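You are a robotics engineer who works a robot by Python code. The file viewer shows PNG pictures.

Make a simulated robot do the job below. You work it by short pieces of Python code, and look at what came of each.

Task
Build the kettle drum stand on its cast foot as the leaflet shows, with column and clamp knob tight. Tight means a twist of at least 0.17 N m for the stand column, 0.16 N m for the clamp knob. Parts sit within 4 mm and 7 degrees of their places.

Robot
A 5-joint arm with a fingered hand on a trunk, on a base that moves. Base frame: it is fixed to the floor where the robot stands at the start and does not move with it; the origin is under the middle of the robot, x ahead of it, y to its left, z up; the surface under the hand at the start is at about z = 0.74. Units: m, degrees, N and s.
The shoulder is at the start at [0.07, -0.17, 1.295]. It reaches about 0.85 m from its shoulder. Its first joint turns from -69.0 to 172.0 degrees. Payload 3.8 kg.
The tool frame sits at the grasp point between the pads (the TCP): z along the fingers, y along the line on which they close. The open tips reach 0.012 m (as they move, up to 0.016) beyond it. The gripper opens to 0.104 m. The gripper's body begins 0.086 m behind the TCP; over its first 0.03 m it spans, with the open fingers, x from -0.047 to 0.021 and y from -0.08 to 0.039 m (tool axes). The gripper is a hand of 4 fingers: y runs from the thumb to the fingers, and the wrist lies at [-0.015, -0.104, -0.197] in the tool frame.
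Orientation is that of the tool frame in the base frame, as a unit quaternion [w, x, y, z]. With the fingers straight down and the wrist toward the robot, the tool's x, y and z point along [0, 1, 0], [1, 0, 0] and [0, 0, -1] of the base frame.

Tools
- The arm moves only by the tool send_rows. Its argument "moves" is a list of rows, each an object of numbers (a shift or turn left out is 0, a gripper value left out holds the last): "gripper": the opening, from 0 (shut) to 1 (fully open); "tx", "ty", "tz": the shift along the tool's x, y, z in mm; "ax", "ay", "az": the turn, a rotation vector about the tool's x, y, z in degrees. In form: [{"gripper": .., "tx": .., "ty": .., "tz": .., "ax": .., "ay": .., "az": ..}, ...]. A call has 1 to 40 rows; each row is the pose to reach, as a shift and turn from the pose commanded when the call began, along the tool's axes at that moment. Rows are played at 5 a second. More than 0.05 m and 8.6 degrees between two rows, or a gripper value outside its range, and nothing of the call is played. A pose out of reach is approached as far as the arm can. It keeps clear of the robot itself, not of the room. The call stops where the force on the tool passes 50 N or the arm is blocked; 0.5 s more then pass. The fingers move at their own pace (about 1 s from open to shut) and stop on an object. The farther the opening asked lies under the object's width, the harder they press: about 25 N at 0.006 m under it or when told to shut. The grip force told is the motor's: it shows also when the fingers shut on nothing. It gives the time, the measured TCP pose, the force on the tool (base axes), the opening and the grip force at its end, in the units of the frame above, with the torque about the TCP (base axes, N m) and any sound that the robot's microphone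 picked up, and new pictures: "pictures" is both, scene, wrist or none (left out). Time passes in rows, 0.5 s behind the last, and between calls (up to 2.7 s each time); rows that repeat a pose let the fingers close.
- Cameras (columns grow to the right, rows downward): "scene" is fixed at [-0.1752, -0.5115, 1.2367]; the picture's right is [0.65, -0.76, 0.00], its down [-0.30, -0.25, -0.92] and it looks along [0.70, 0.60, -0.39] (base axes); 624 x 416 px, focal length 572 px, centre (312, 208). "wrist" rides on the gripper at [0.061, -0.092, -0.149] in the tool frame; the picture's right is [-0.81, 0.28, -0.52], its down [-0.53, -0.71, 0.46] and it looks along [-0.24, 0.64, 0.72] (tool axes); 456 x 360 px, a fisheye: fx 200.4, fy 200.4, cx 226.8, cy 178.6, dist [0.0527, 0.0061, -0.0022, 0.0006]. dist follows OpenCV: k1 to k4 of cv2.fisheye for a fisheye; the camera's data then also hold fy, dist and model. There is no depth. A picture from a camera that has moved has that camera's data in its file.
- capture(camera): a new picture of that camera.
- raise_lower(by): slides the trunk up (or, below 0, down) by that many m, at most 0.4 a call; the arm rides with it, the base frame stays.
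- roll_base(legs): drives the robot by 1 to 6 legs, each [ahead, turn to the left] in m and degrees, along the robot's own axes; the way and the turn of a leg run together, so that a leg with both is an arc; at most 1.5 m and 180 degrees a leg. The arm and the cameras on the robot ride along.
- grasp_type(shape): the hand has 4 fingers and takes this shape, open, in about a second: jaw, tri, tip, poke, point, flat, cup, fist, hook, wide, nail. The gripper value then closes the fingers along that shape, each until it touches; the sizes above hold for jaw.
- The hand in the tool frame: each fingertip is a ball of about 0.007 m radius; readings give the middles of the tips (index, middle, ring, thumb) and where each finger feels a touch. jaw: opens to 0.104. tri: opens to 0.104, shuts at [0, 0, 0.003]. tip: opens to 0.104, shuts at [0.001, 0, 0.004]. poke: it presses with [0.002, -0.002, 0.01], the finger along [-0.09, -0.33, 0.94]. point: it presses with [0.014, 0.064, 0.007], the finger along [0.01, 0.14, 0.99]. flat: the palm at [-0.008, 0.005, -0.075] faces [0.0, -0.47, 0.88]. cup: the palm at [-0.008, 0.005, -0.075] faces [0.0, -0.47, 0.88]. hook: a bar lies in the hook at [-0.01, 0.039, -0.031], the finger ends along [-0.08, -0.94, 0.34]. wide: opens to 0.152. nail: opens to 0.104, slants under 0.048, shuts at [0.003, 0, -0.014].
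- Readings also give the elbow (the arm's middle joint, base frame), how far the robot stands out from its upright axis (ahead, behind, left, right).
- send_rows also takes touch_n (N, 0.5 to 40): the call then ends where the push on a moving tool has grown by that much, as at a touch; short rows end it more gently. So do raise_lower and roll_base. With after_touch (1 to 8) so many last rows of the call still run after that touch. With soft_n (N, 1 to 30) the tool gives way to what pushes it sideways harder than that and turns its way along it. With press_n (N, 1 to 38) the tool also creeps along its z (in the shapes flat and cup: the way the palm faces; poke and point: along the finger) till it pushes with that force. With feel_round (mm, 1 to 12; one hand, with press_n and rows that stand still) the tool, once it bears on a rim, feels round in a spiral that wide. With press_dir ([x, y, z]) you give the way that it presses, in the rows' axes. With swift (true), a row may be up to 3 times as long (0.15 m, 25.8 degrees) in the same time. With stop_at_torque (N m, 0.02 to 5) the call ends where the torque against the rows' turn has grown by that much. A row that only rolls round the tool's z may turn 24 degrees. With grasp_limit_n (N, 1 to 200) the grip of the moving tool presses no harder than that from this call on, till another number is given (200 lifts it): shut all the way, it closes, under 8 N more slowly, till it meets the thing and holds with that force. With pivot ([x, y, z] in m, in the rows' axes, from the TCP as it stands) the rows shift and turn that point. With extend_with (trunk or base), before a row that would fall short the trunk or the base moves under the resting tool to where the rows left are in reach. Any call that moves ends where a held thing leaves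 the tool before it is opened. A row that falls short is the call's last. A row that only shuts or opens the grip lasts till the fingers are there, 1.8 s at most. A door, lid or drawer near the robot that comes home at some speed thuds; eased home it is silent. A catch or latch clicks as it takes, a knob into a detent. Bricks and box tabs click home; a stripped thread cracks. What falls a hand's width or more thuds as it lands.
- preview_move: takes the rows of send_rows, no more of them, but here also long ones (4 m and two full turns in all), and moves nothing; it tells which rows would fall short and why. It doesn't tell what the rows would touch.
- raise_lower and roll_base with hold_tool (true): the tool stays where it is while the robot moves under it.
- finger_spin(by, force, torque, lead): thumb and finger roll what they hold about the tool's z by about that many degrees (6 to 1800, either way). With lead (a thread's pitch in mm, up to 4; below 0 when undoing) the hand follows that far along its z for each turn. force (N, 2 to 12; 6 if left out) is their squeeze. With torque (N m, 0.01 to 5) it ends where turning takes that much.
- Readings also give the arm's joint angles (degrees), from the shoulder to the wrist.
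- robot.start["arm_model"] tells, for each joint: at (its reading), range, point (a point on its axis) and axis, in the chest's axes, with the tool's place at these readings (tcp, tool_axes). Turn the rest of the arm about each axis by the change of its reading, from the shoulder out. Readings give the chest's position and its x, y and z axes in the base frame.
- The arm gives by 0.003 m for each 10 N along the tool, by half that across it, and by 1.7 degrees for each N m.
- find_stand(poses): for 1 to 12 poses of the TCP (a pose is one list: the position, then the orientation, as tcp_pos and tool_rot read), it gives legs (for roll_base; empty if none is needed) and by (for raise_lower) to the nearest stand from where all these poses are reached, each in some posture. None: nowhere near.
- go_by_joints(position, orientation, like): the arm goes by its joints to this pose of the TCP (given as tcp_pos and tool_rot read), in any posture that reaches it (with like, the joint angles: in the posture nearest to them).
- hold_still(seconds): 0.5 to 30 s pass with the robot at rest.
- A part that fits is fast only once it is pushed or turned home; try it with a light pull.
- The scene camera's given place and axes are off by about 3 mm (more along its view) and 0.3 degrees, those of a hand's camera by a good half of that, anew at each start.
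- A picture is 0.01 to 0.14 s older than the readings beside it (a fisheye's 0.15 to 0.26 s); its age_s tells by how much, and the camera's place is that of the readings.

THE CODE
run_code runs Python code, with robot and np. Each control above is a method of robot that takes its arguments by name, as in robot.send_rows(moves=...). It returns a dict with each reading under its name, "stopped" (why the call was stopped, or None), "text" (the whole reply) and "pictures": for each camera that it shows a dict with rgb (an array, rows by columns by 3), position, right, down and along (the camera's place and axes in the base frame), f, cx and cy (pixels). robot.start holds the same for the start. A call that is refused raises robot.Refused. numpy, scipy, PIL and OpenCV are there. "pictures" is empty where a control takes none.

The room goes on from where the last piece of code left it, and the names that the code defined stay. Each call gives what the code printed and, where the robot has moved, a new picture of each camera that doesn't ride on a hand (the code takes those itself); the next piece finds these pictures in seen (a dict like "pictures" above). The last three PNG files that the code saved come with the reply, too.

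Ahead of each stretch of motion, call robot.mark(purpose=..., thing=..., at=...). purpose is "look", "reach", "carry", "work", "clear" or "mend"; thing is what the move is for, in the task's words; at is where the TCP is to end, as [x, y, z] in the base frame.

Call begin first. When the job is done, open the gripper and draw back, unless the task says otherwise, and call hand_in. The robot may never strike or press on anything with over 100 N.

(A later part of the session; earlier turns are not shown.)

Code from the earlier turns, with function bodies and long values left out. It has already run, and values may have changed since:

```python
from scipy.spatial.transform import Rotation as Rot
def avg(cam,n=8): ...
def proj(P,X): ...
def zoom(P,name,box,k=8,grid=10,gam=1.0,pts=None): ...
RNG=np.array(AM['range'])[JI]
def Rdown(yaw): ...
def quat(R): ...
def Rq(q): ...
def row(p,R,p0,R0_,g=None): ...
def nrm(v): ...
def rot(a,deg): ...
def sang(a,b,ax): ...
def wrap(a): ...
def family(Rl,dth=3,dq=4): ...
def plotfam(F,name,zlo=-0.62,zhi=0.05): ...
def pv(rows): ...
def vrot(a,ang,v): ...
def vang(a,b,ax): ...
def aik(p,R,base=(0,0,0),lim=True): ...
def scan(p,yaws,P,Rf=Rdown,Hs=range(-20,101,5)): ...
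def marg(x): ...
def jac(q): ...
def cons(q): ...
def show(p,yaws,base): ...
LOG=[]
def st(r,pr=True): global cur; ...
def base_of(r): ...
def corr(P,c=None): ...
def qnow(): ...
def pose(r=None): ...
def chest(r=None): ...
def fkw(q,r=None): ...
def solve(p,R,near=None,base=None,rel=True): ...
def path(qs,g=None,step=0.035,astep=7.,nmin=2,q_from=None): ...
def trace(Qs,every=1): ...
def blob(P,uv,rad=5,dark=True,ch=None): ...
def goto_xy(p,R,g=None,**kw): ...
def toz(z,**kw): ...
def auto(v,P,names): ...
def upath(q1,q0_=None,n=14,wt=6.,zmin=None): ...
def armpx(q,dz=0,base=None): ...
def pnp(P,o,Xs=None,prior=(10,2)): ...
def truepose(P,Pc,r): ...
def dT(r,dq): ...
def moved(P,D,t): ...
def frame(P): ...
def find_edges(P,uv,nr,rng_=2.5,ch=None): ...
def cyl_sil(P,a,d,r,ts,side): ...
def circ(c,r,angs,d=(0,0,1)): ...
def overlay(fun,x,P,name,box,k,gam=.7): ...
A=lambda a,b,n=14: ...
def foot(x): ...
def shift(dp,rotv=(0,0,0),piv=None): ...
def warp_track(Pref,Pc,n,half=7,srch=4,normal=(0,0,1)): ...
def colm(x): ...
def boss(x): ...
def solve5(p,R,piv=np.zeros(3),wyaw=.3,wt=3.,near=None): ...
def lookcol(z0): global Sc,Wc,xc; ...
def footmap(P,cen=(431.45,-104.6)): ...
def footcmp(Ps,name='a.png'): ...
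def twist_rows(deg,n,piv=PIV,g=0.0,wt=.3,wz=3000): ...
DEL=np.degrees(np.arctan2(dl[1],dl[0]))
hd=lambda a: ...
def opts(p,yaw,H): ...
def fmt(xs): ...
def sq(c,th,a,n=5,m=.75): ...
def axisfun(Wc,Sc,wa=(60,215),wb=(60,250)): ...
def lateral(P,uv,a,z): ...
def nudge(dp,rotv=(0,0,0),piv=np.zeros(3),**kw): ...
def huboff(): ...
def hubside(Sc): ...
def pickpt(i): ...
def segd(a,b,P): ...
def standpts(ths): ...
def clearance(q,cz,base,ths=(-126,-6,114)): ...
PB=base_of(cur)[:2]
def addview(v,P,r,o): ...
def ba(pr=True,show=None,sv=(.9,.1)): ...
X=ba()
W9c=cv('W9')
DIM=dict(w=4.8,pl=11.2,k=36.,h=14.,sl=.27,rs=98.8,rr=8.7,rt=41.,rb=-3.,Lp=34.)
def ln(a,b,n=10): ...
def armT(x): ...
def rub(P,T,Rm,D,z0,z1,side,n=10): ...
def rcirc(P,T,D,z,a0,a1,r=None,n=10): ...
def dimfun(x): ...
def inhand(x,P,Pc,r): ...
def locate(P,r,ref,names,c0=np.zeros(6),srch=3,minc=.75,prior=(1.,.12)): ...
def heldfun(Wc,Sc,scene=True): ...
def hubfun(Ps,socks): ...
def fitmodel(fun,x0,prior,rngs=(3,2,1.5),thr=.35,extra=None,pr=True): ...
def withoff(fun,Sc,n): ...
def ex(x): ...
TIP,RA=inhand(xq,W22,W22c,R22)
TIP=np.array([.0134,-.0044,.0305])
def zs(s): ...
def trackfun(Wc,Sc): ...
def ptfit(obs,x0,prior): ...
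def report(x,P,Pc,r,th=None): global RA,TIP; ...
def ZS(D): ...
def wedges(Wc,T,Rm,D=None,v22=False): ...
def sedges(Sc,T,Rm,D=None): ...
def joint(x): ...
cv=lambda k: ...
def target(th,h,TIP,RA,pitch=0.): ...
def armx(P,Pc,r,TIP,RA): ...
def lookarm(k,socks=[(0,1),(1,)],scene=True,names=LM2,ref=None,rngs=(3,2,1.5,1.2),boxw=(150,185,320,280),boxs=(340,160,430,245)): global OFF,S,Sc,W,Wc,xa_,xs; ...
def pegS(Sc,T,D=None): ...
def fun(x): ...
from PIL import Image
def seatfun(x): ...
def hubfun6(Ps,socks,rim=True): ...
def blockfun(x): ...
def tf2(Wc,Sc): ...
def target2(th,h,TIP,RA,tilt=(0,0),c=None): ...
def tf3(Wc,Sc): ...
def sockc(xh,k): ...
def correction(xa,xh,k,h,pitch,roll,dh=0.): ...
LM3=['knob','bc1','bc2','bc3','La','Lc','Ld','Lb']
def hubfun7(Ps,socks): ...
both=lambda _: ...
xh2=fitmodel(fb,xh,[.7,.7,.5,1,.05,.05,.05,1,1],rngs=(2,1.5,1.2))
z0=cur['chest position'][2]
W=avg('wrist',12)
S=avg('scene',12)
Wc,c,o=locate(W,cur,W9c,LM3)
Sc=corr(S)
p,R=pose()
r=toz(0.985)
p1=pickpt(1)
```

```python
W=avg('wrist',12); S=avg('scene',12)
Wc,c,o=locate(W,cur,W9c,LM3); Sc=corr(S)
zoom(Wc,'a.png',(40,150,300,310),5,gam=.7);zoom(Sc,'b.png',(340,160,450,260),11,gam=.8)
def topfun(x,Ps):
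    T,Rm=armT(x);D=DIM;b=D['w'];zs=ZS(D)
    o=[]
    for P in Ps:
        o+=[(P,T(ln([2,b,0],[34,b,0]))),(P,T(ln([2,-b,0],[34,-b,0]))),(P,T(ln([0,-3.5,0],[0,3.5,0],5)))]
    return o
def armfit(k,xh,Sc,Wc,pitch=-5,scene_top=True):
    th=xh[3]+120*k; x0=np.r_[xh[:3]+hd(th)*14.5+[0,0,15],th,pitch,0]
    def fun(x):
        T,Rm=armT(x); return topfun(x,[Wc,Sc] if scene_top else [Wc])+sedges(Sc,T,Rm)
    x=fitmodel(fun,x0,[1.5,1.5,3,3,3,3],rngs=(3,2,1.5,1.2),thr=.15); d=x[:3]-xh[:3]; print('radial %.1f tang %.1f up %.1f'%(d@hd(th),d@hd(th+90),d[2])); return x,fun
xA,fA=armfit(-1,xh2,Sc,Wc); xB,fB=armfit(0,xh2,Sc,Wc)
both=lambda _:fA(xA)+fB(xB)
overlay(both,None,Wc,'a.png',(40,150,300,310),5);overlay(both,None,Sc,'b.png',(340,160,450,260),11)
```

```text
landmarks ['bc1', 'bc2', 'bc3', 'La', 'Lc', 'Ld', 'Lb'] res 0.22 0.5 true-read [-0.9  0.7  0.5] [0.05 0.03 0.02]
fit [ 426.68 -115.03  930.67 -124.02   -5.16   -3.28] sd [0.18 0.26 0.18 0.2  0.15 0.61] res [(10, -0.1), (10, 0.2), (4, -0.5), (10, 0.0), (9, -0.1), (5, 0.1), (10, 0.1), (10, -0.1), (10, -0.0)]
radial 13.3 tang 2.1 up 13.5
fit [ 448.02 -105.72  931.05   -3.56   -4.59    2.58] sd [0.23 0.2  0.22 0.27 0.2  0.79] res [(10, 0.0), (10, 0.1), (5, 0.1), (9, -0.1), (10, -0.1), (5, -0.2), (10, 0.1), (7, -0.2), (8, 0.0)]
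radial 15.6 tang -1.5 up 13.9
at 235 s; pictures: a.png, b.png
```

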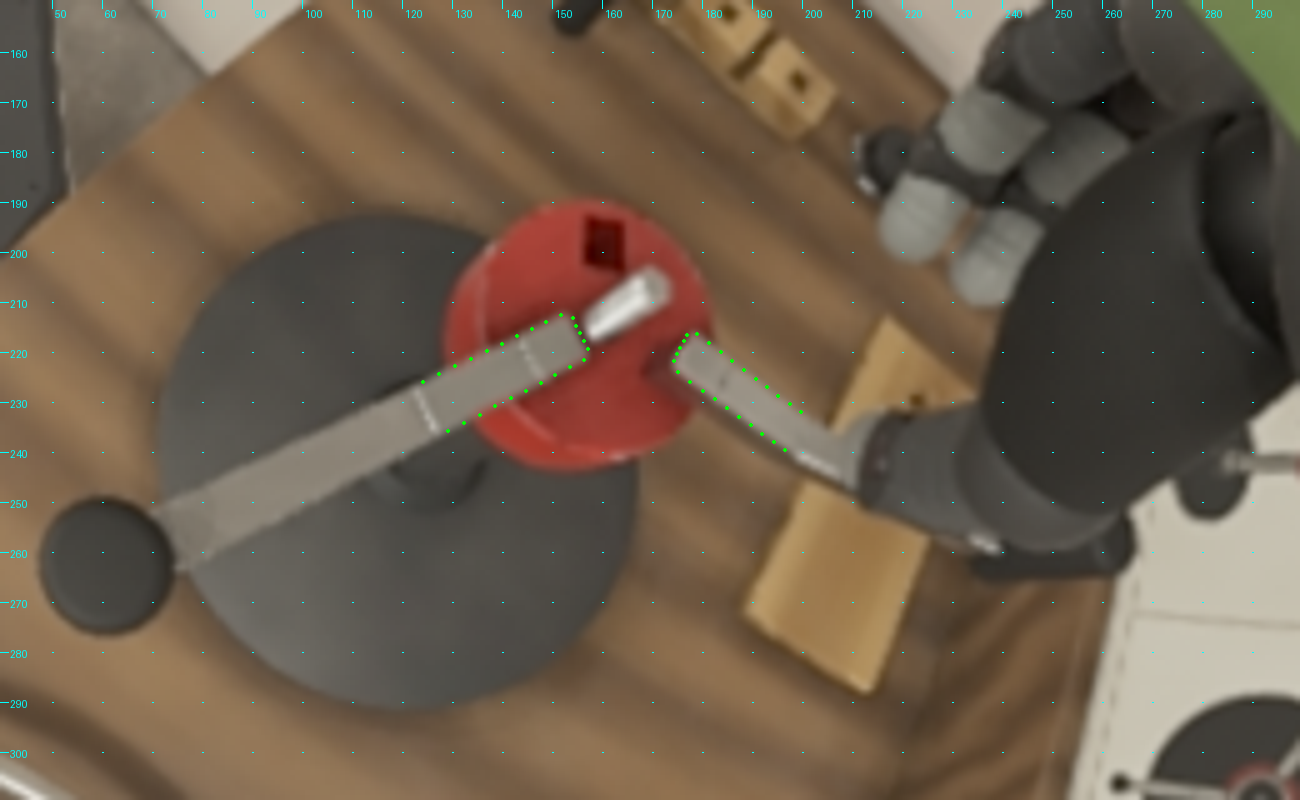

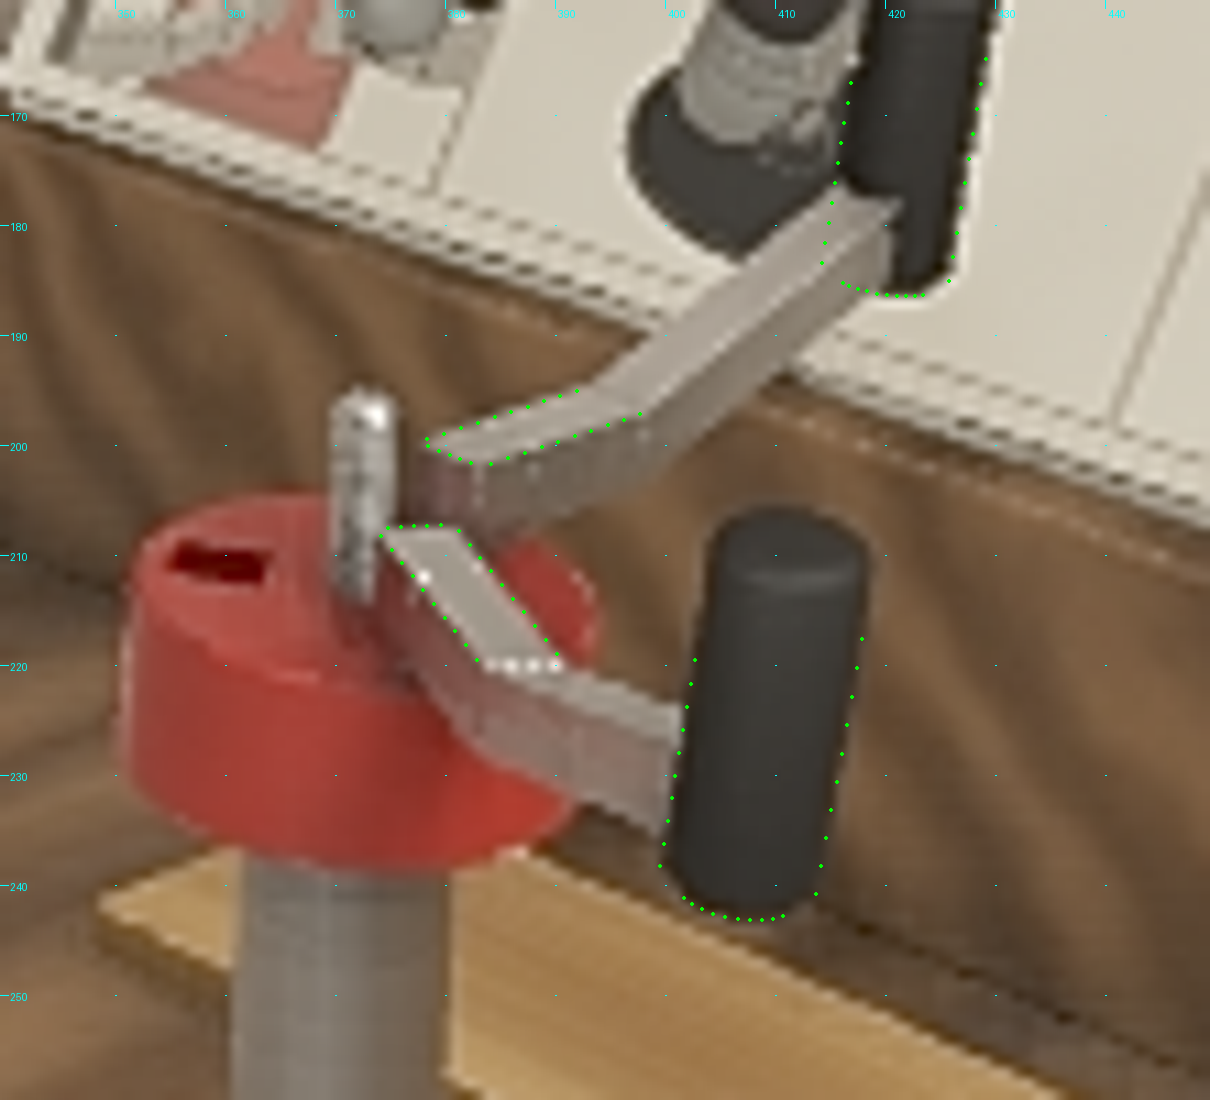

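```python
fb=hubfun7([Wc,Sc],[[(1,(1,1,1,1))],[(1,(1,1,1,1))]]); xh3=fitmodel(fb,np.r_[433,-104.3,917.3,-3.8,18.9,5.93,4.77,3.6,1.7],[1,1,1,.5,.05,.05,.05,.7,.7],rngs=(2,1.5,1.2)); print(sockc(xh3,1))
Wref3=Wc; S3=Sc
robot.mark(purpose='reach',thing='third arm',at=[float(v) for v in p1])
r=st(robot.roll_base(legs=[[0,14.0]])); print(base_of(cur))
q,dz=solve(p1,Rdown(DEL+270),near=np.array([-56,138,85,62,38])); print(q.round(1),dz)
way=upath(q,wt=1.); rows,Qs=path(way,g=0.32,step=0.045,astep=8); print(len(rows)); trace(Qs); pv(rows)
```

```text
fit [ 434.15 -103.    916.63   -3.98   18.9     5.94    4.81    3.69    1.39] sd [0.23 0.21 0.31 0.5  0.05 0.05 0.06 0.66 0.7 ] res [(5, 0.1), (5, 0.2), (5, 0.1), (5, 0.3), (5, 0.0), (5, 0.1), (5, 0.1), (5, 0.1)]
[425.8693989  -86.05338903 917.92069324]
t 236.1 stop None | tcp [0.4688, 0.035, 0.9852] yaw 101.9 zaxis [ 0.145  0.111 -0.983] | F [-0.9, -0.7, 1.2] T [-0.01, -0.01, 0.0] | w 0.0306 0.1 | q [-52.4, 88.8, 0.0, 94.1, 0.0, 16.3, 50.6] chest [-0.1018, -0.0443, 1.4285]
(-0.10205385, -0.04473075, np.float64(59.4882640450784))
[-58.4 137.   86.2  59.2  36.5] -0.3353393402222619
11
    [-54.  91.  94.  18.  52.] [0.461 0.034 0.988] tilt 8.7 yaw 104
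    [-56.  95.  94.  22.  53.] [0.451 0.035 0.993] tilt 5.4 yaw 108
    [-58. 102.  93.  27.  54.] [0.441 0.043 1.003] tilt 2.0 yaw 115
    [-59. 107.  92.  32.  53.] [0.435 0.056 1.018] tilt 0.5 yaw 123
    [-59. 113.  91.  37.  51.] [0.431 0.071 1.033] tilt 0.1 yaw 131
    [-59. 118.  90.  41.  49.] [0.427 0.086 1.048] tilt 0.0 yaw 138
    [-59. 122.  89.  46.  46.] [0.423 0.101 1.064] tilt 0.0 yaw 146
    [-59. 127.  89.  50.  43.] [0.418 0.116 1.081] tilt 0.1 yaw 154
    [-59. 132.  87.  55.  40.] [0.413 0.131 1.098] tilt 0.1 yaw 162
    [-59. 135.  87.  58.  38.] [0.409 0.141 1.109] tilt 0.0 yaw 168
    [-58. 137.  86.  59.  36.] [0.407 0.147 1.115] tilt 0.0 yaw 170
    [-58. 137.  86.  59.  36.] [0.407 0.147 1.115] tilt 0.0 yaw 170
at 236 s; pictures: scene
```

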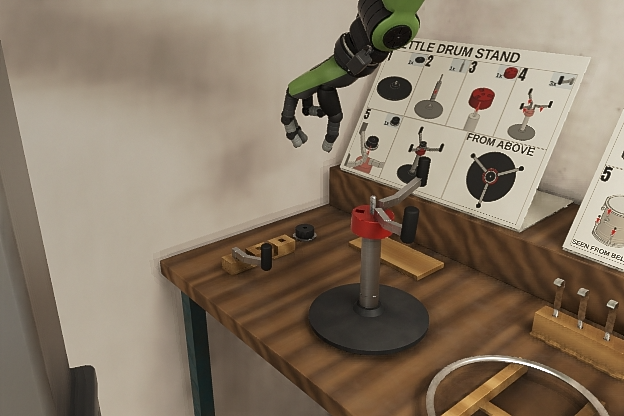

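```python
print(sorted([(l['chest position'][2],l['robot x, y, heading'][2]) for l in LOG])[:5])
print(robot.start['chest position'], robot.start['stands out'])
r=st(robot.send_rows(moves=rows)); print(r['stands out'],r['elbow'])
```

```text
[(1.1189, 45.8), (1.1189, 45.8), (1.1337, 45.8), (1.1338, 45.8), (1.1519, 45.8)]
[0.0005, 0.0002, 1.294] [0.597, 0.272, 0.309, 0.431]
t 238.7 stop None | tcp [0.4089, 0.148, 1.115] yaw 170.4 zaxis [ 0.  0. -1.] | F [0.3, -0.4, -0.6] T [0.02, -0.03, -0.02] | w 0.032 0.1 | q [-58.5, 137.0, 0.0, 85.9, 0.0, 59.4, 36.5] chest [-0.102, -0.0433, 1.4285]
    {"joints allow a turn about the tool's z of": [0.0, 0.0]}
[0.533, 0.272, 0.309, 0.497] [0.3949, 0.0097, 1.5304]
at 239 s; pictures: scene
```

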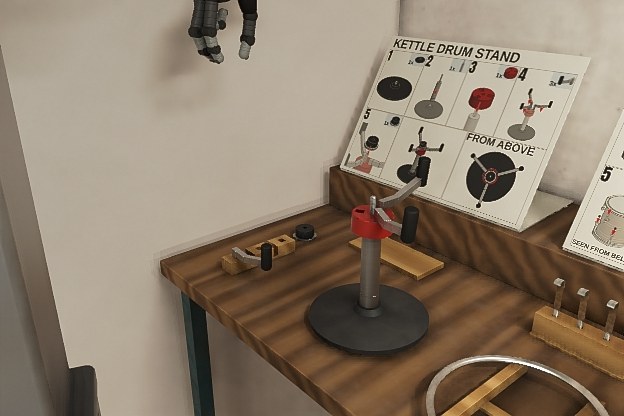

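```python
r=toz(0.815)
```

```text
t 242.7 stop None | tcp [0.4084, 0.1474, 0.8149] yaw 170.3 zaxis [ 0.  0. -1.] | F [-0.1, 0.1, -0.2] T [-0.02, 0.01, -0.02] | w 0.032 0.1 | q [-58.6, 136.9, 0.0, 86.0, 0.0, 59.3, 36.5] chest [-0.1012, -0.0435, 1.1284]
at 243 s; pictures: scene
```

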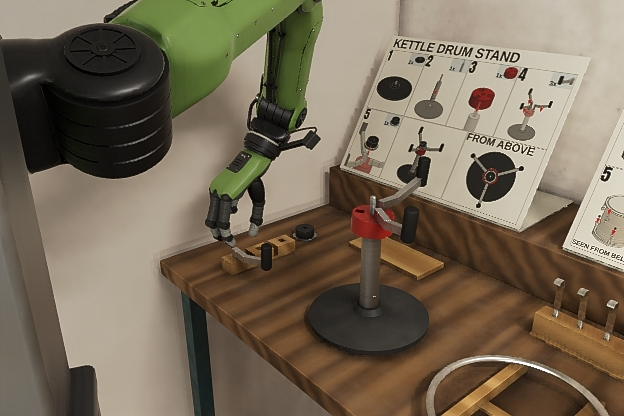

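```python
W=avg('wrist',10); S=avg('scene',8)
Wc,c,o=locate(W,cur,W9c,LM3); Sc=corr(S)
def allf(x,P):
    T,Rm=armT(x);D=DIM;b=D['w'];zs=ZS(D);h=D['h']
    return [(P,T(ln([2,b,0],[34,b,0]))),(P,T(ln([2,-b,0],[34,-b,0]))),(P,T(ln([0,-3.5,0],[0,3.5,0],5))),(P,T(ln([42,b,zs(42)],[84,b,zs(84)]))),(P,T(ln([42,-b,zs(42)],[84,-b,zs(84)]))),rub(P,T,Rm,DIM,6,44,1,10),rub(P,T,Rm,DIM,6,44,-1,8)]
x0=np.r_[X['e1']*1000,DEL,-3,0]
overlay(lambda x:allf(x,Wc),x0,Wc,'b.png',(90,110,300,280),6)
Image.fromarray(np.uint8(np.clip(W['rgb'],0,255))).resize((1368,1080),Image.LANCZOS).save('w.png')
print(cur['fingertips'],p1)
```

```text
too few landmarks {}
[[0.0072, 0.024, 0.0037], [-0.0087, 0.0238, 0.004], [-0.024, -0.0072, -0.0553], [-0.0002, -0.0241, 0.0026]] [0.40864796 0.1475581  0.7785    ]
at 243 s; pictures: b.png, w.png
```

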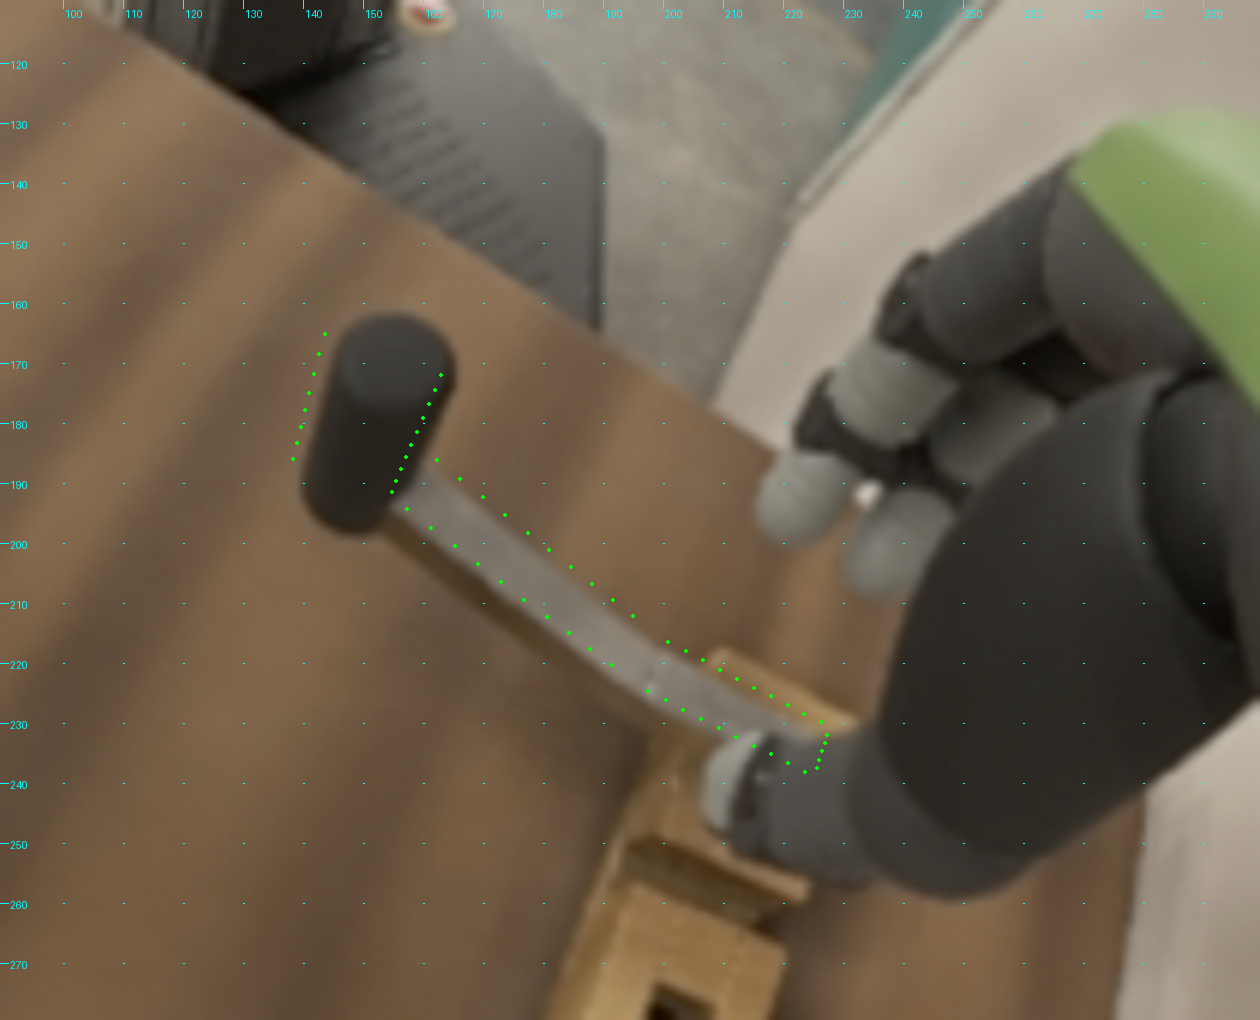

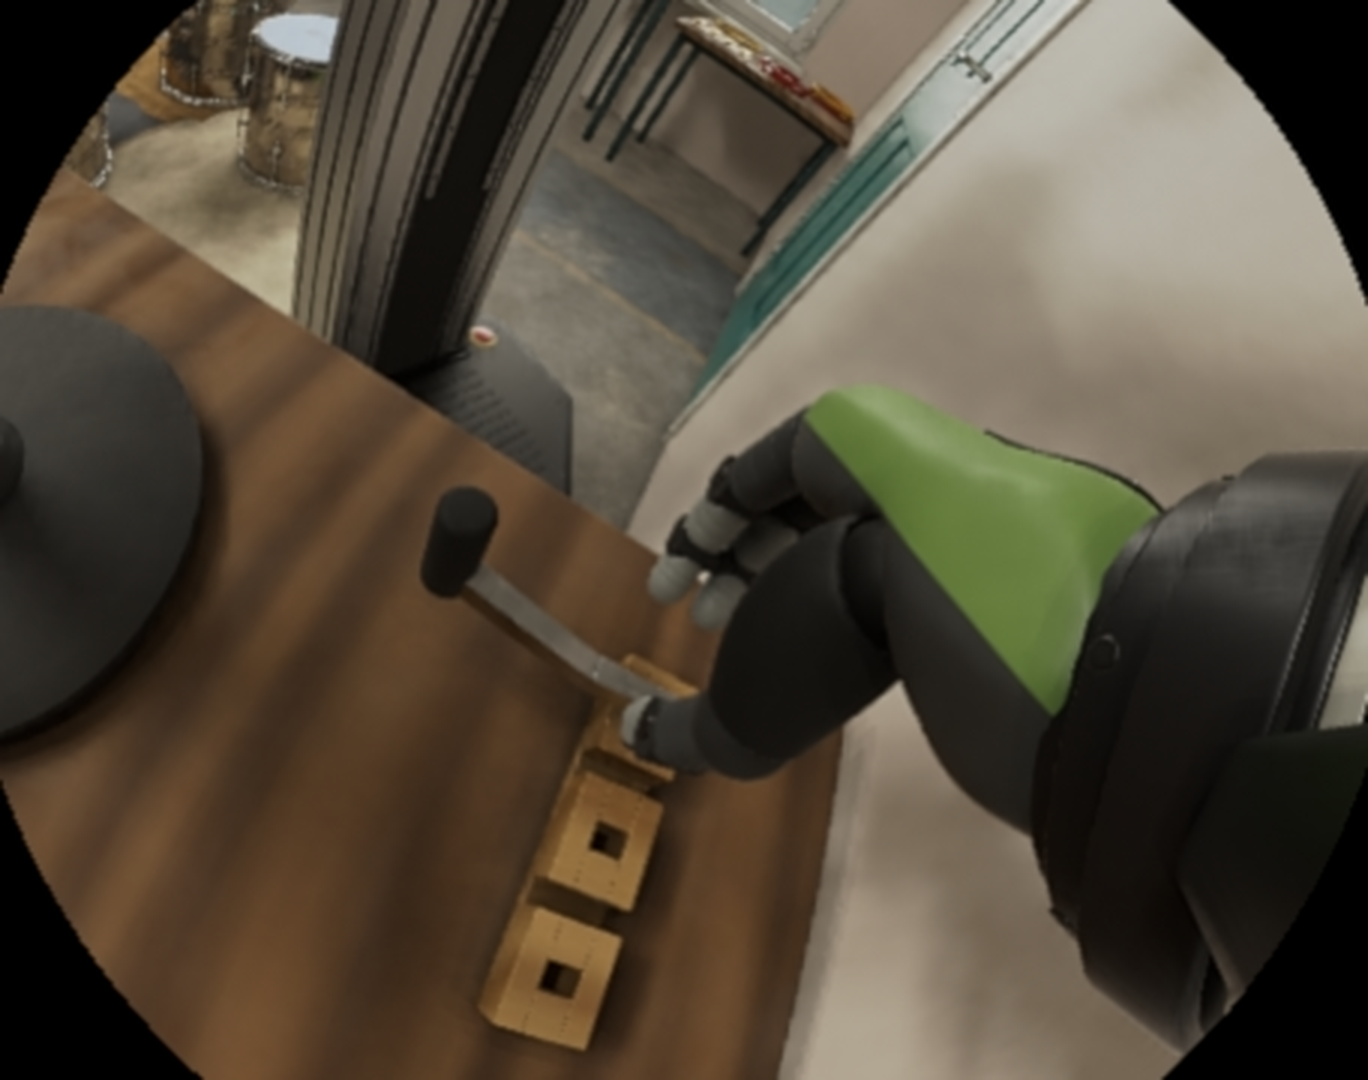

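```python
r=toz(0.7787)
r=st(robot.send_rows(moves=[{'gripper':0.16},{'gripper':0.0},{'gripper':0.0}],grasp_limit_n=11)); print(r['fingertips'])
RA0=np.array([[1,0,0],[0,-1,0],[0,0,-1.]])@Rot.from_euler('y',7,degrees=True).as_matrix()
TIP0=np.array([0.0,0.0,-0.003])+RA0@np.array([5.7-23,0,-35])/1000
HUBC=np.array([0.4338,-0.1035,0.9168]); TH0=-4.
pt_,Rt_=target2(TH0+120,0.008,TIP0,RA0,(1.8,0.8)); bx,by,bH=base_of(cur)
for H in (36,38,40,42,44,46,48,50):
    try:
        q,dz=solve(pt_,Rt_,near=np.array([-56,95,125,-48,112]),base=(bx,by,H)); cz=cur['chest position'][2]+dz; print(H,q.round(1),round(cz,3),clearance(q,cz-0.03,(bx,by,H),ths=(-124,-4)))
    except AssertionError as e: print(H,e)
```

```text
t 243.8 stop None | tcp [0.4086, 0.1466, 0.7786] yaw 170.3 zaxis [ 0.003 -0.    -1.   ] | F [-0.1, -0.3, 0.4] T [-0.01, -0.02, 0.0] | w 0.032 0.0 | q [-58.4, 137.0, 0.0, 86.0, 0.0, 59.3, 36.6] chest [-0.1012, -0.0434, 1.0913]
t 246.3 stop None | tcp [0.4098, 0.1473, 0.7783] yaw 170.3 zaxis [ 0.  0. -1.] | F [-0.7, 0.2, -0.5] T [-0.02, 0.01, 0.03] | w 0.0049 10.8 | q [-58.5, 136.9, 0.0, 86.0, 0.0, 59.3, 36.6] chest [-0.101, -0.0434, 1.0913]
    {'mean force': [-0.28, 0.04, -0.05], 'touch': [[0.0088, 0.0053, 0.004], [-0.0087, 0.0047, 0.0044], None, [0.0, -0.0046, 0.0034]], "joints allow a turn about the tool's z of": [0.0, 0.0]}
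[[0.0087, 0.0083, 0.0047], [-0.0095, 0.0103, 0.004], [-0.0252, -0.0074, -0.0618], [0.0007, -0.01, 0.0029]]
36 [-51.7 109.6 126.1 -35.  123. ] 1.326 (array([ 0.32997101, -0.33525348,  1.34352336]), {'col': ('hand', 28), -124: ('hand', 42), -4: ('hand', 49)})
38 [-52.1 104.2 125.  -35.2 119.2] 1.34 (array([ 0.32691109, -0.34190886,  1.3378625 ]), {'col': ('hand', 28), -124: ('hand', 42), -4: ('hand', 49)})
40 [-52.3  98.8 123.7 -35.1 115.3] 1.354 (array([ 0.32204874, -0.34779408,  1.33230812]), {'col': ('hand', 28), -124: ('hand', 42), -4: ('hand', 49)})
42 [-52.2  93.2 122.1 -34.7 111.3] 1.369 (array([ 0.3154781 , -0.35268227,  1.32703394]), {'col': ('hand', 28), -124: ('hand', 42), -4: ('hand', 49)})
44 [-52.   87.6 120.2 -34.1 107.3] 1.384 (array([ 0.30731058, -0.35632159,  1.32223508]), {'col': ('hand', 28), -124: ('hand', 42), -4: ('hand', 49)})
46 [-51.6  81.9 118.  -33.1 103.1] 1.401 (array([ 0.2976891 , -0.35843612,  1.31813023]), {'col': ('hand', 28), -124: ('hand', 42), -4: ('hand', 49)})
48 [-50.9  76.2 115.3 -31.8  99. ] 1.419 (array([ 0.28680016, -0.35872579,  1.31496168]), {'col': ('hand', 28), -124: ('hand', 42), -4: ('hand', 49)})
50 [-50.   70.5 112.1 -30.1  94.7] 1.439 (array([ 0.27488469, -0.35686315,  1.31299345]), {'col': ('hand', 28), -124: ('hand', 42), -4: ('hand', 49)})
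at 246 s; pictures: scene
```

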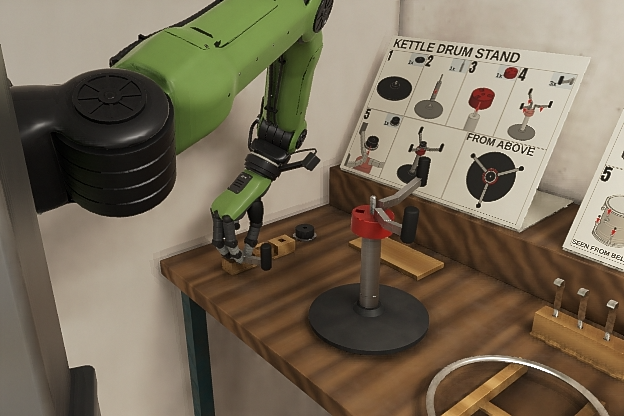

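```python
robot.mark(purpose='carry',thing='third arm',at=[float(pt_[0]),float(pt_[1]),0.929])
r=st(robot.raise_lower(by=0.32)); print(r['fingertips'])
```

```text
t 250.4 stop None | tcp [0.4077, 0.1466, 1.0971] yaw 170.2 zaxis [-0.002 -0.001 -1.   ] | F [0.1, 0.3, -0.7] T [0.01, 0.01, -0.04] | w 0.0048 11.2 | q [-58.6, 136.8, 0.0, 86.0, 0.0, 59.3, 36.5] chest [-0.1018, -0.0429, 1.4108]
    {'touch': [[0.0084, 0.0044, 0.0033], [-0.0091, 0.0052, 0.0045], None, [-0.001, -0.0054, 0.0034]]}
[[0.0072, 0.0094, 0.0034], [-0.0095, 0.0103, 0.004], [-0.025, -0.004, -0.0661], [-0.0011, -0.0114, 0.0038]]
at 250 s; pictures: scene
```

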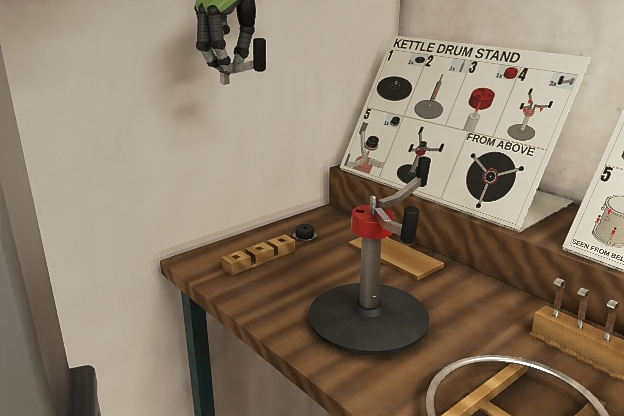

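```python
W=avg('wrist',12); S=avg('scene',12); Wc=corr(W); Sc=corr(S)
def pegsil(P,T,Rm,za=-32,zb=-15):
    D=DIM;w=D['pw'];pl=D['pl']
    C=[(0,w),(0,-w),(pl,w),(pl,-w)]; u=[proj(P,T(np.array([[a,b,-25]])))[0][0] for a,b in C]
    return [(P,T(ln([*C[i],za],[*C[i],zb],6))) for i in (int(np.argmin(u)),int(np.argmax(u)))]
def tf4(Wc,Sc):
    def fun(x):
        T,Rm=armT(x);D=DIM;b=D['w'];zs=ZS(D);h=D['h'];P=Wc
        o=[(P,T(ln([42,b,zs(42)],[84,b,zs(84)]))),(P,T(ln([42,-b,zs(42)],[84,-b,zs(84)]))),(P,T(ln([50,b,zs(50)-h],[84,b,zs(84)-h]))),rub(P,T,Rm,DIM,8,44,1,10),rub(P,T,Rm,DIM,8,44,-1,8)]
        v=np.degrees(np.arctan2(*(Rm.T@(P['position']-T([97,0,20])))[[1,0]]))
        o+=[rcirc(P,T,D,D['rt'],v+120,v+240,r=D['rr']-.8,n=8)]
        if Sc: o+=sedges(Sc,T,Rm)+pegsil(Sc,T,Rm)
        return o
    return fun
x0=armx(W,Wc,cur,TIP0,RA0); fh=tf4(Wc,Sc); uv=proj(Sc,np.array([cur['tcp_pos']]))[0].astype(int)
overlay(fh,x0,Wc,'a.png',(120,110,280,250),8); overlay(fh,x0,Sc,'b.png',(uv[0]-40,uv[1]-45,uv[0]+70,uv[1]+45),10)
```

```text
at 250 s; pictures: a.png, b.png
```

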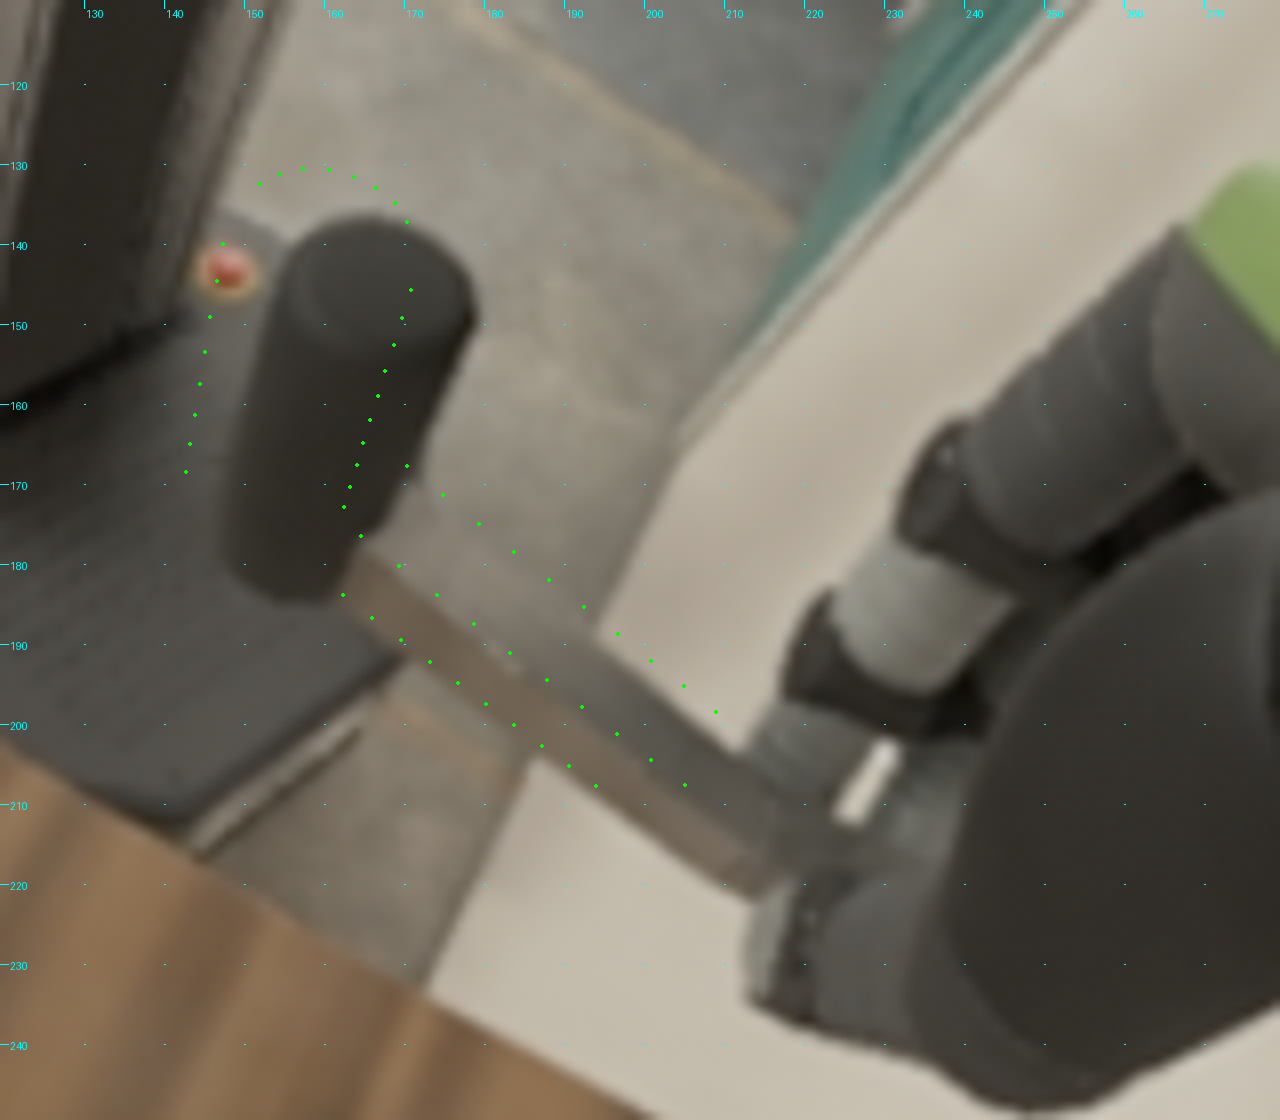

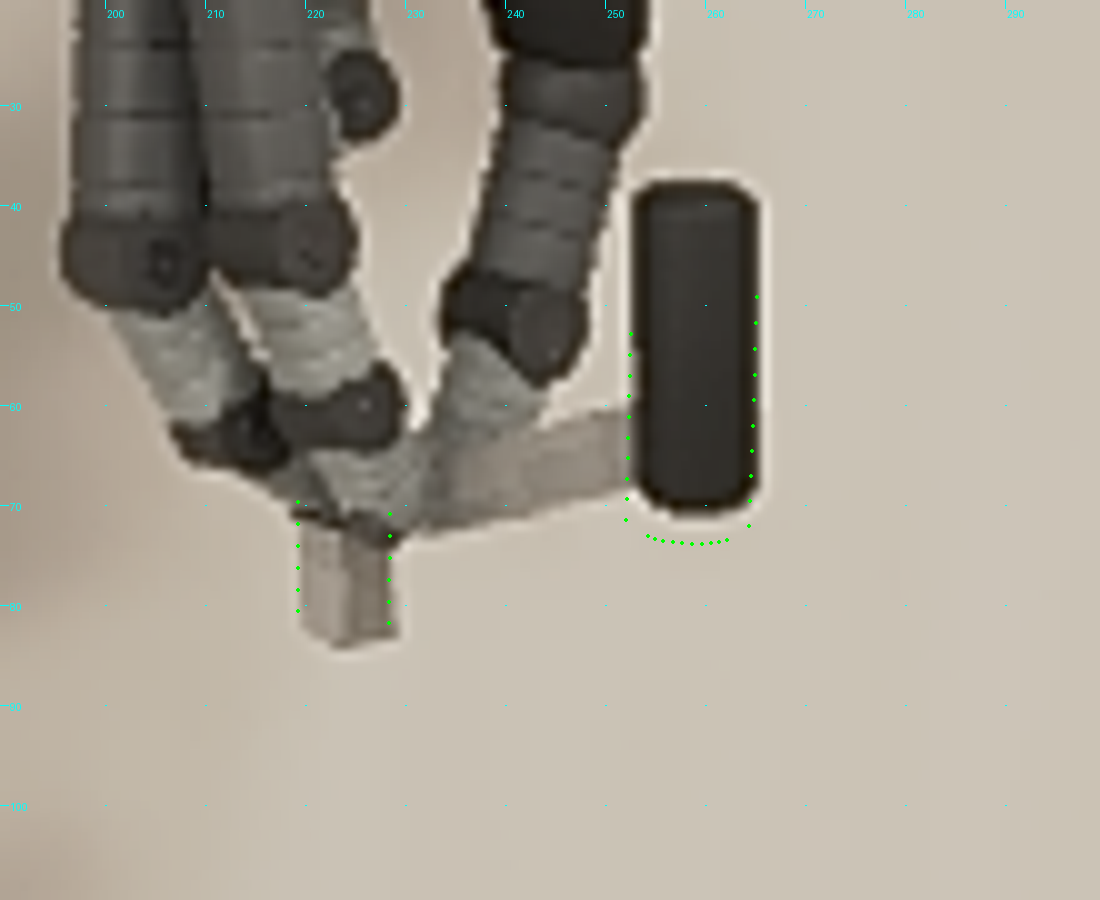

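```python
x0=armx(W,Wc,cur,TIP0,RA0); x0[4]+=3.5; x0[:2]-=hd(DEL)[:2]*2.5
def tf4(Wc,Sc):
    def fun(x):
        T,Rm=armT(x);D=DIM;b=D['w'];zs=ZS(D);h=D['h'];P=Wc
        s=np.sign((Rm.T@(P['position']-T([60,0,0])))[1])
        o=[(P,T(ln([42,b,zs(42)],[84,b,zs(84)]))),(P,T(ln([42,-b,zs(42)],[84,-b,zs(84)]))),(P,T(ln([40,s*b,zs(40)-h],[84,s*b,zs(84)-h]))),rub(P,T,Rm,DIM,24,44,1,10),rub(P,T,Rm,DIM,10,44,-1,8)]
        v=np.degrees(np.arctan2(*(Rm.T@(P['position']-T([97,0,20])))[[1,0]]))
        o+=[rcirc(P,T,D,D['rt'],v+120,v+240,r=D['rr']-.8,n=8)]
        if Sc: o+=sedges(Sc,T,Rm)+pegsil(Sc,T,Rm,-32,-20)
        return o
    return fun
fh=tf4(Wc,Sc)
xa_=fitmodel(fh,x0,[3,3,3,4,4,4],rngs=(5,4,3,2,1.5),thr=.12); report(xa_,W,Wc,cur)
overlay(fh,xa_,Wc,'a.png',(120,110,280,250),8); overlay(fh,xa_,Sc,'b.png',(uv[0]-40,uv[1]-45,uv[0]+70,uv[1]+45),10)
p,R=pose(); print(R.T@(np.array(W['position'])-p))
```

```text
fit [ 415.08  174.61 1103.61  -98.15   -5.5     1.57] sd [0.39 0.18 0.71 0.32 0.41 0.59] res [(10, 0.4), (9, -0.7), (10, 1.0), (10, 0.0), (8, 0.1), (8, -0.1), (10, 0.5), (10, 0.2), (10, 0.3), (6, 0.2), (6, 0.2)]
tip in tool [-26.6  -3.6  28.8] out [ 0.995 -0.029  0.097] up [ 0.098  0.026 -0.995] | tip world [ 415.7  172.2 1068.2] hdg/pitch/roll [-98.2  -5.5   1.6]
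[ 0.05998688 -0.09316294 -0.14942851]
at 250 s; pictures: a.png, b.png
```

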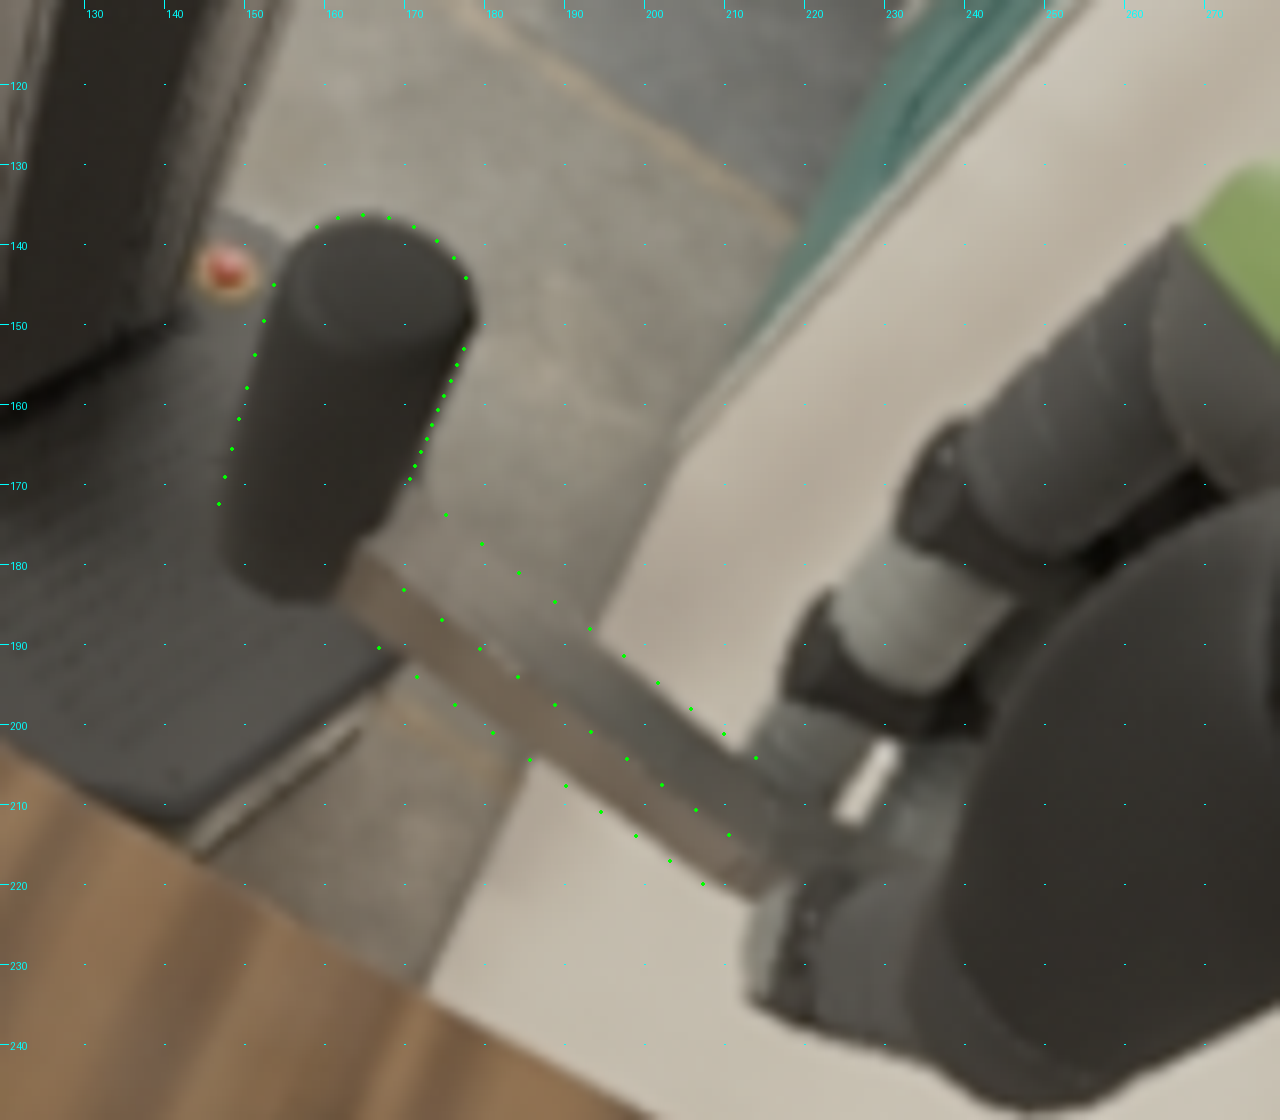

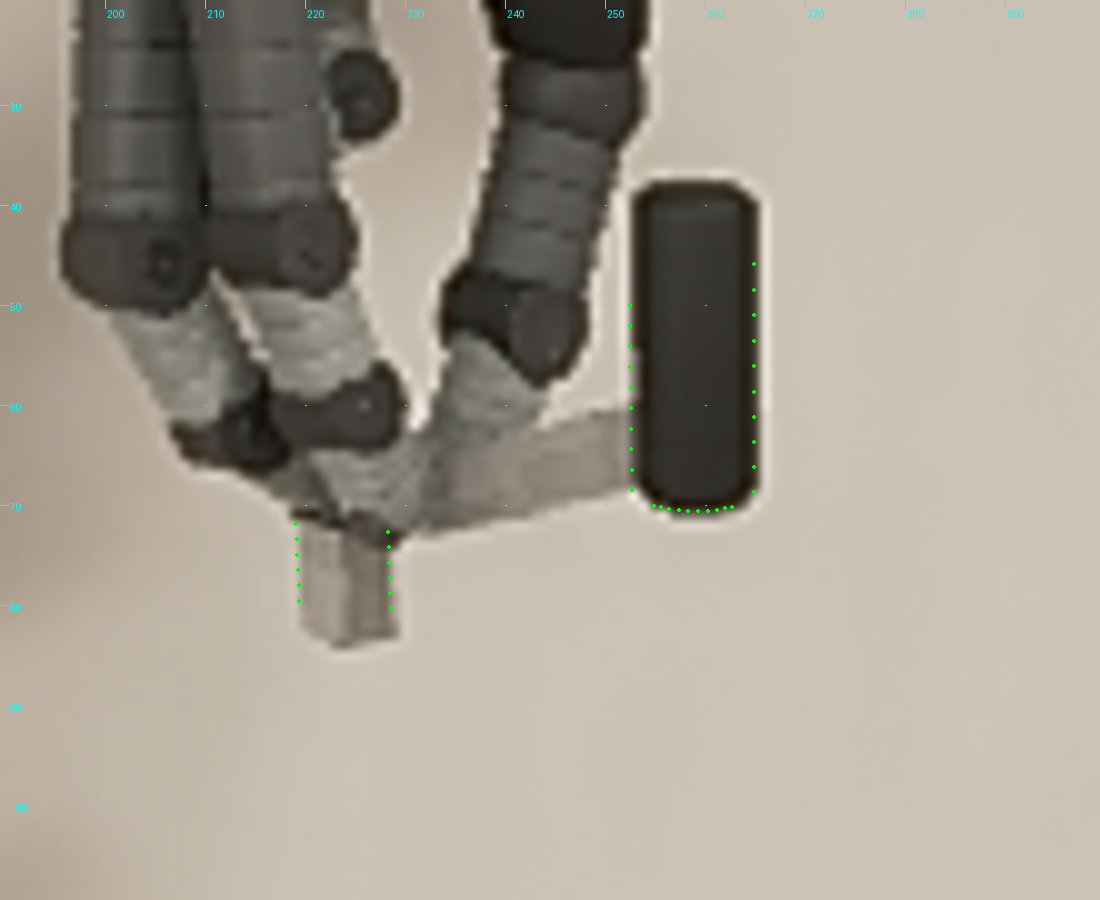

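```python
def pegbot(P,T,Rm):
    D=DIM;w=D['pw'];pl=D['pl'];L=-D['Lp']+0.5
    c=Rm.T@(P['position']-T([5.7,0,L])); a=pl if c[0]>0 else 0; s=np.sign(c[1])
    return [(P,T(ln([a,-w+1.5,L],[a,w-1.5,L],4))),(P,T(ln([2,s*w,L],[pl-2,s*w,L],4)))]
def tf5(x):
    T,Rm=armT(x[:6]); T2,_=armT(np.r_[x[:3]+x[6:9],x[3:6]])
    return tf4(Wc,None)(x[:6])+sedges(Sc,T2,Rm)+pegsil(Sc,T2,Rm,-32,-22)+pegbot(Sc,T2,Rm)
x9=fitmodel(tf5,np.r_[xa_,0,0,0],[3,3,3,4,4,4,2,2,2],rngs=(2.5,2,1.5),thr=.12); report(x9[:6],W,Wc,cur)
overlay(tf5,x9,Wc,'a.png',(120,110,280,250),8)
TIP=TIP+np.array([0.001,0.0012,0.0004])   # camera place against the TCP reading
RAc=RA@Rot.from_euler('y',1.5,degrees=True).as_matrix()
pt_,Rt_=target2(TH0+120,0.008,TIP,RAc,(1.8,0.8)); bx,by,bH=base_of(cur)
q3,dz=solve(pt_,Rt_,near=np.array([-52,88,120,-34,107]),base=(bx,by,43)); print(q3.round(1),dz)
way=upath(q3,wt=3.,n=18); rows,Qs=path(way,step=0.04,astep=8); print(len(rows)); trace(Qs); pv(rows)
for q in Qs[::3]: print(clearance(q,cur['chest position'][2],base_of(cur),ths=(-124,-4)))
```

```text
fit [ 413.51  174.3  1100.49  -98.58   -4.48    0.02    0.8    -1.54    1.13] sd [0.58 0.1  0.67 0.32 0.14 0.56 1.41 1.54 0.81] res [(10, 0.1), (8, -1.0), (10, 0.4), (10, -0.0), (8, -0.2), (8, 0.1), (10, 0.1), (10, -0.1), (10, -0.0), (6, -0.1), (6, -0.0), (4, -0.1), (4, 0.1)]
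tip in tool [-25.4  -1.1  31.9] out [ 0.997 -0.022  0.08 ] up [ 0.08  -0.    -0.997] | tip world [ 413.1  171.4 1065.1] hdg/pitch/roll [-98.6  -4.5   0. ]
[-52.8  92.8 122.8 -37.5 112.1] -0.036949623758046585
19
    [-58. 136.  87.  58.  38.] [0.408 0.144 1.094] tilt 0.1 yaw 168
    [-57. 133.  89.  54.  41.] [0.406 0.14  1.089] tilt 0.1 yaw 162
    [-56. 129.  92.  49.  46.] [0.404 0.136 1.081] tilt 0.0 yaw 155
    [-55. 126.  94.  44.  50.] [0.403 0.132 1.073] tilt 0.0 yaw 147
    [-54. 123.  97.  38.  55.] [0.403 0.131 1.065] tilt 0.0 yaw 139
    [-53. 120.  99.  32.  59.] [0.403 0.129 1.057] tilt 0.0 yaw 132
    [-53. 117. 101.  26.  64.] [0.403 0.128 1.05 ] tilt 0.0 yaw 124
    [-52. 114. 103.  20.  68.] [0.404 0.127 1.042] tilt 0.0 yaw 116
    [-52. 112. 106.  14.  72.] [0.406 0.126 1.035] tilt 0.0 yaw 109
    [-52. 109. 108.   7.  76.] [0.408 0.124 1.029] tilt 0.0 yaw 101
    [-52. 107. 110.   0.  80.] [0.41  0.121 1.023] tilt 0.0 yaw 93
    [-52. 105. 112.  -6.  84.] [0.412 0.117 1.017] tilt 0.0 yaw 85
    [-52. 103. 114. -13.  89.] [0.414 0.111 1.012] tilt 0.1 yaw 78
    [-52. 102. 116. -20.  93.] [0.416 0.104 1.008] tilt 0.2 yaw 70
    [-53. 100. 118. -26.  98.] [0.419 0.094 1.003] tilt 0.2 yaw 62
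    [-53.  98. 120. -32. 102.] [0.42  0.085 1.   ] tilt 0.7 yaw 55
    [-53.  96. 121. -35. 107.] [0.414 0.08  0.998] tilt 3.6 yaw 48
    [-53.  94. 122. -37. 111.] [0.407 0.08  0.998] tilt 6.5 yaw 43
    [-53.  93. 123. -37. 112.] [0.403 0.08  0.998] tilt 8.1 yaw 41
    [-53.  93. 123. -37. 112.] [0.403 0.08  0.998] tilt 8.1 yaw 41
(array([0.39668219, 0.00076624, 1.51371677]), {'col': ('hand', 300), -124: ('hand', 323), -4: ('cam', 286)})
(array([ 0.40757089, -0.05297112,  1.50127202]), {'col': ('cam', 269), -124: ('cam', 290), -4: ('cam', 262)})
(array([ 0.41140265, -0.10190818,  1.48036303]), {'col': ('cam', 243), -124: ('cam', 263), -4: ('cam', 254)})
(array([ 0.40946078, -0.14011889,  1.45724176]), {'col': ('hand', 223), -124: ('hand', 245), -4: ('hand', 234)})
(array([ 0.40439073, -0.16861568,  1.4356567 ]), {'col': ('hand', 199), -124: ('hand', 221), -4: ('hand', 212)})
(array([ 0.39746423, -0.19135976,  1.4160664 ]), {'col': ('hand', 170), -124: ('hand', 192), -4: ('hand', 184)})
(array([ 0.38720033, -0.21476692,  1.39734354]), {'col': ('hand', 158), -124: ('hand', 179), -4: ('hand', 173)})
at 250 s; pictures: scene, a.png
```

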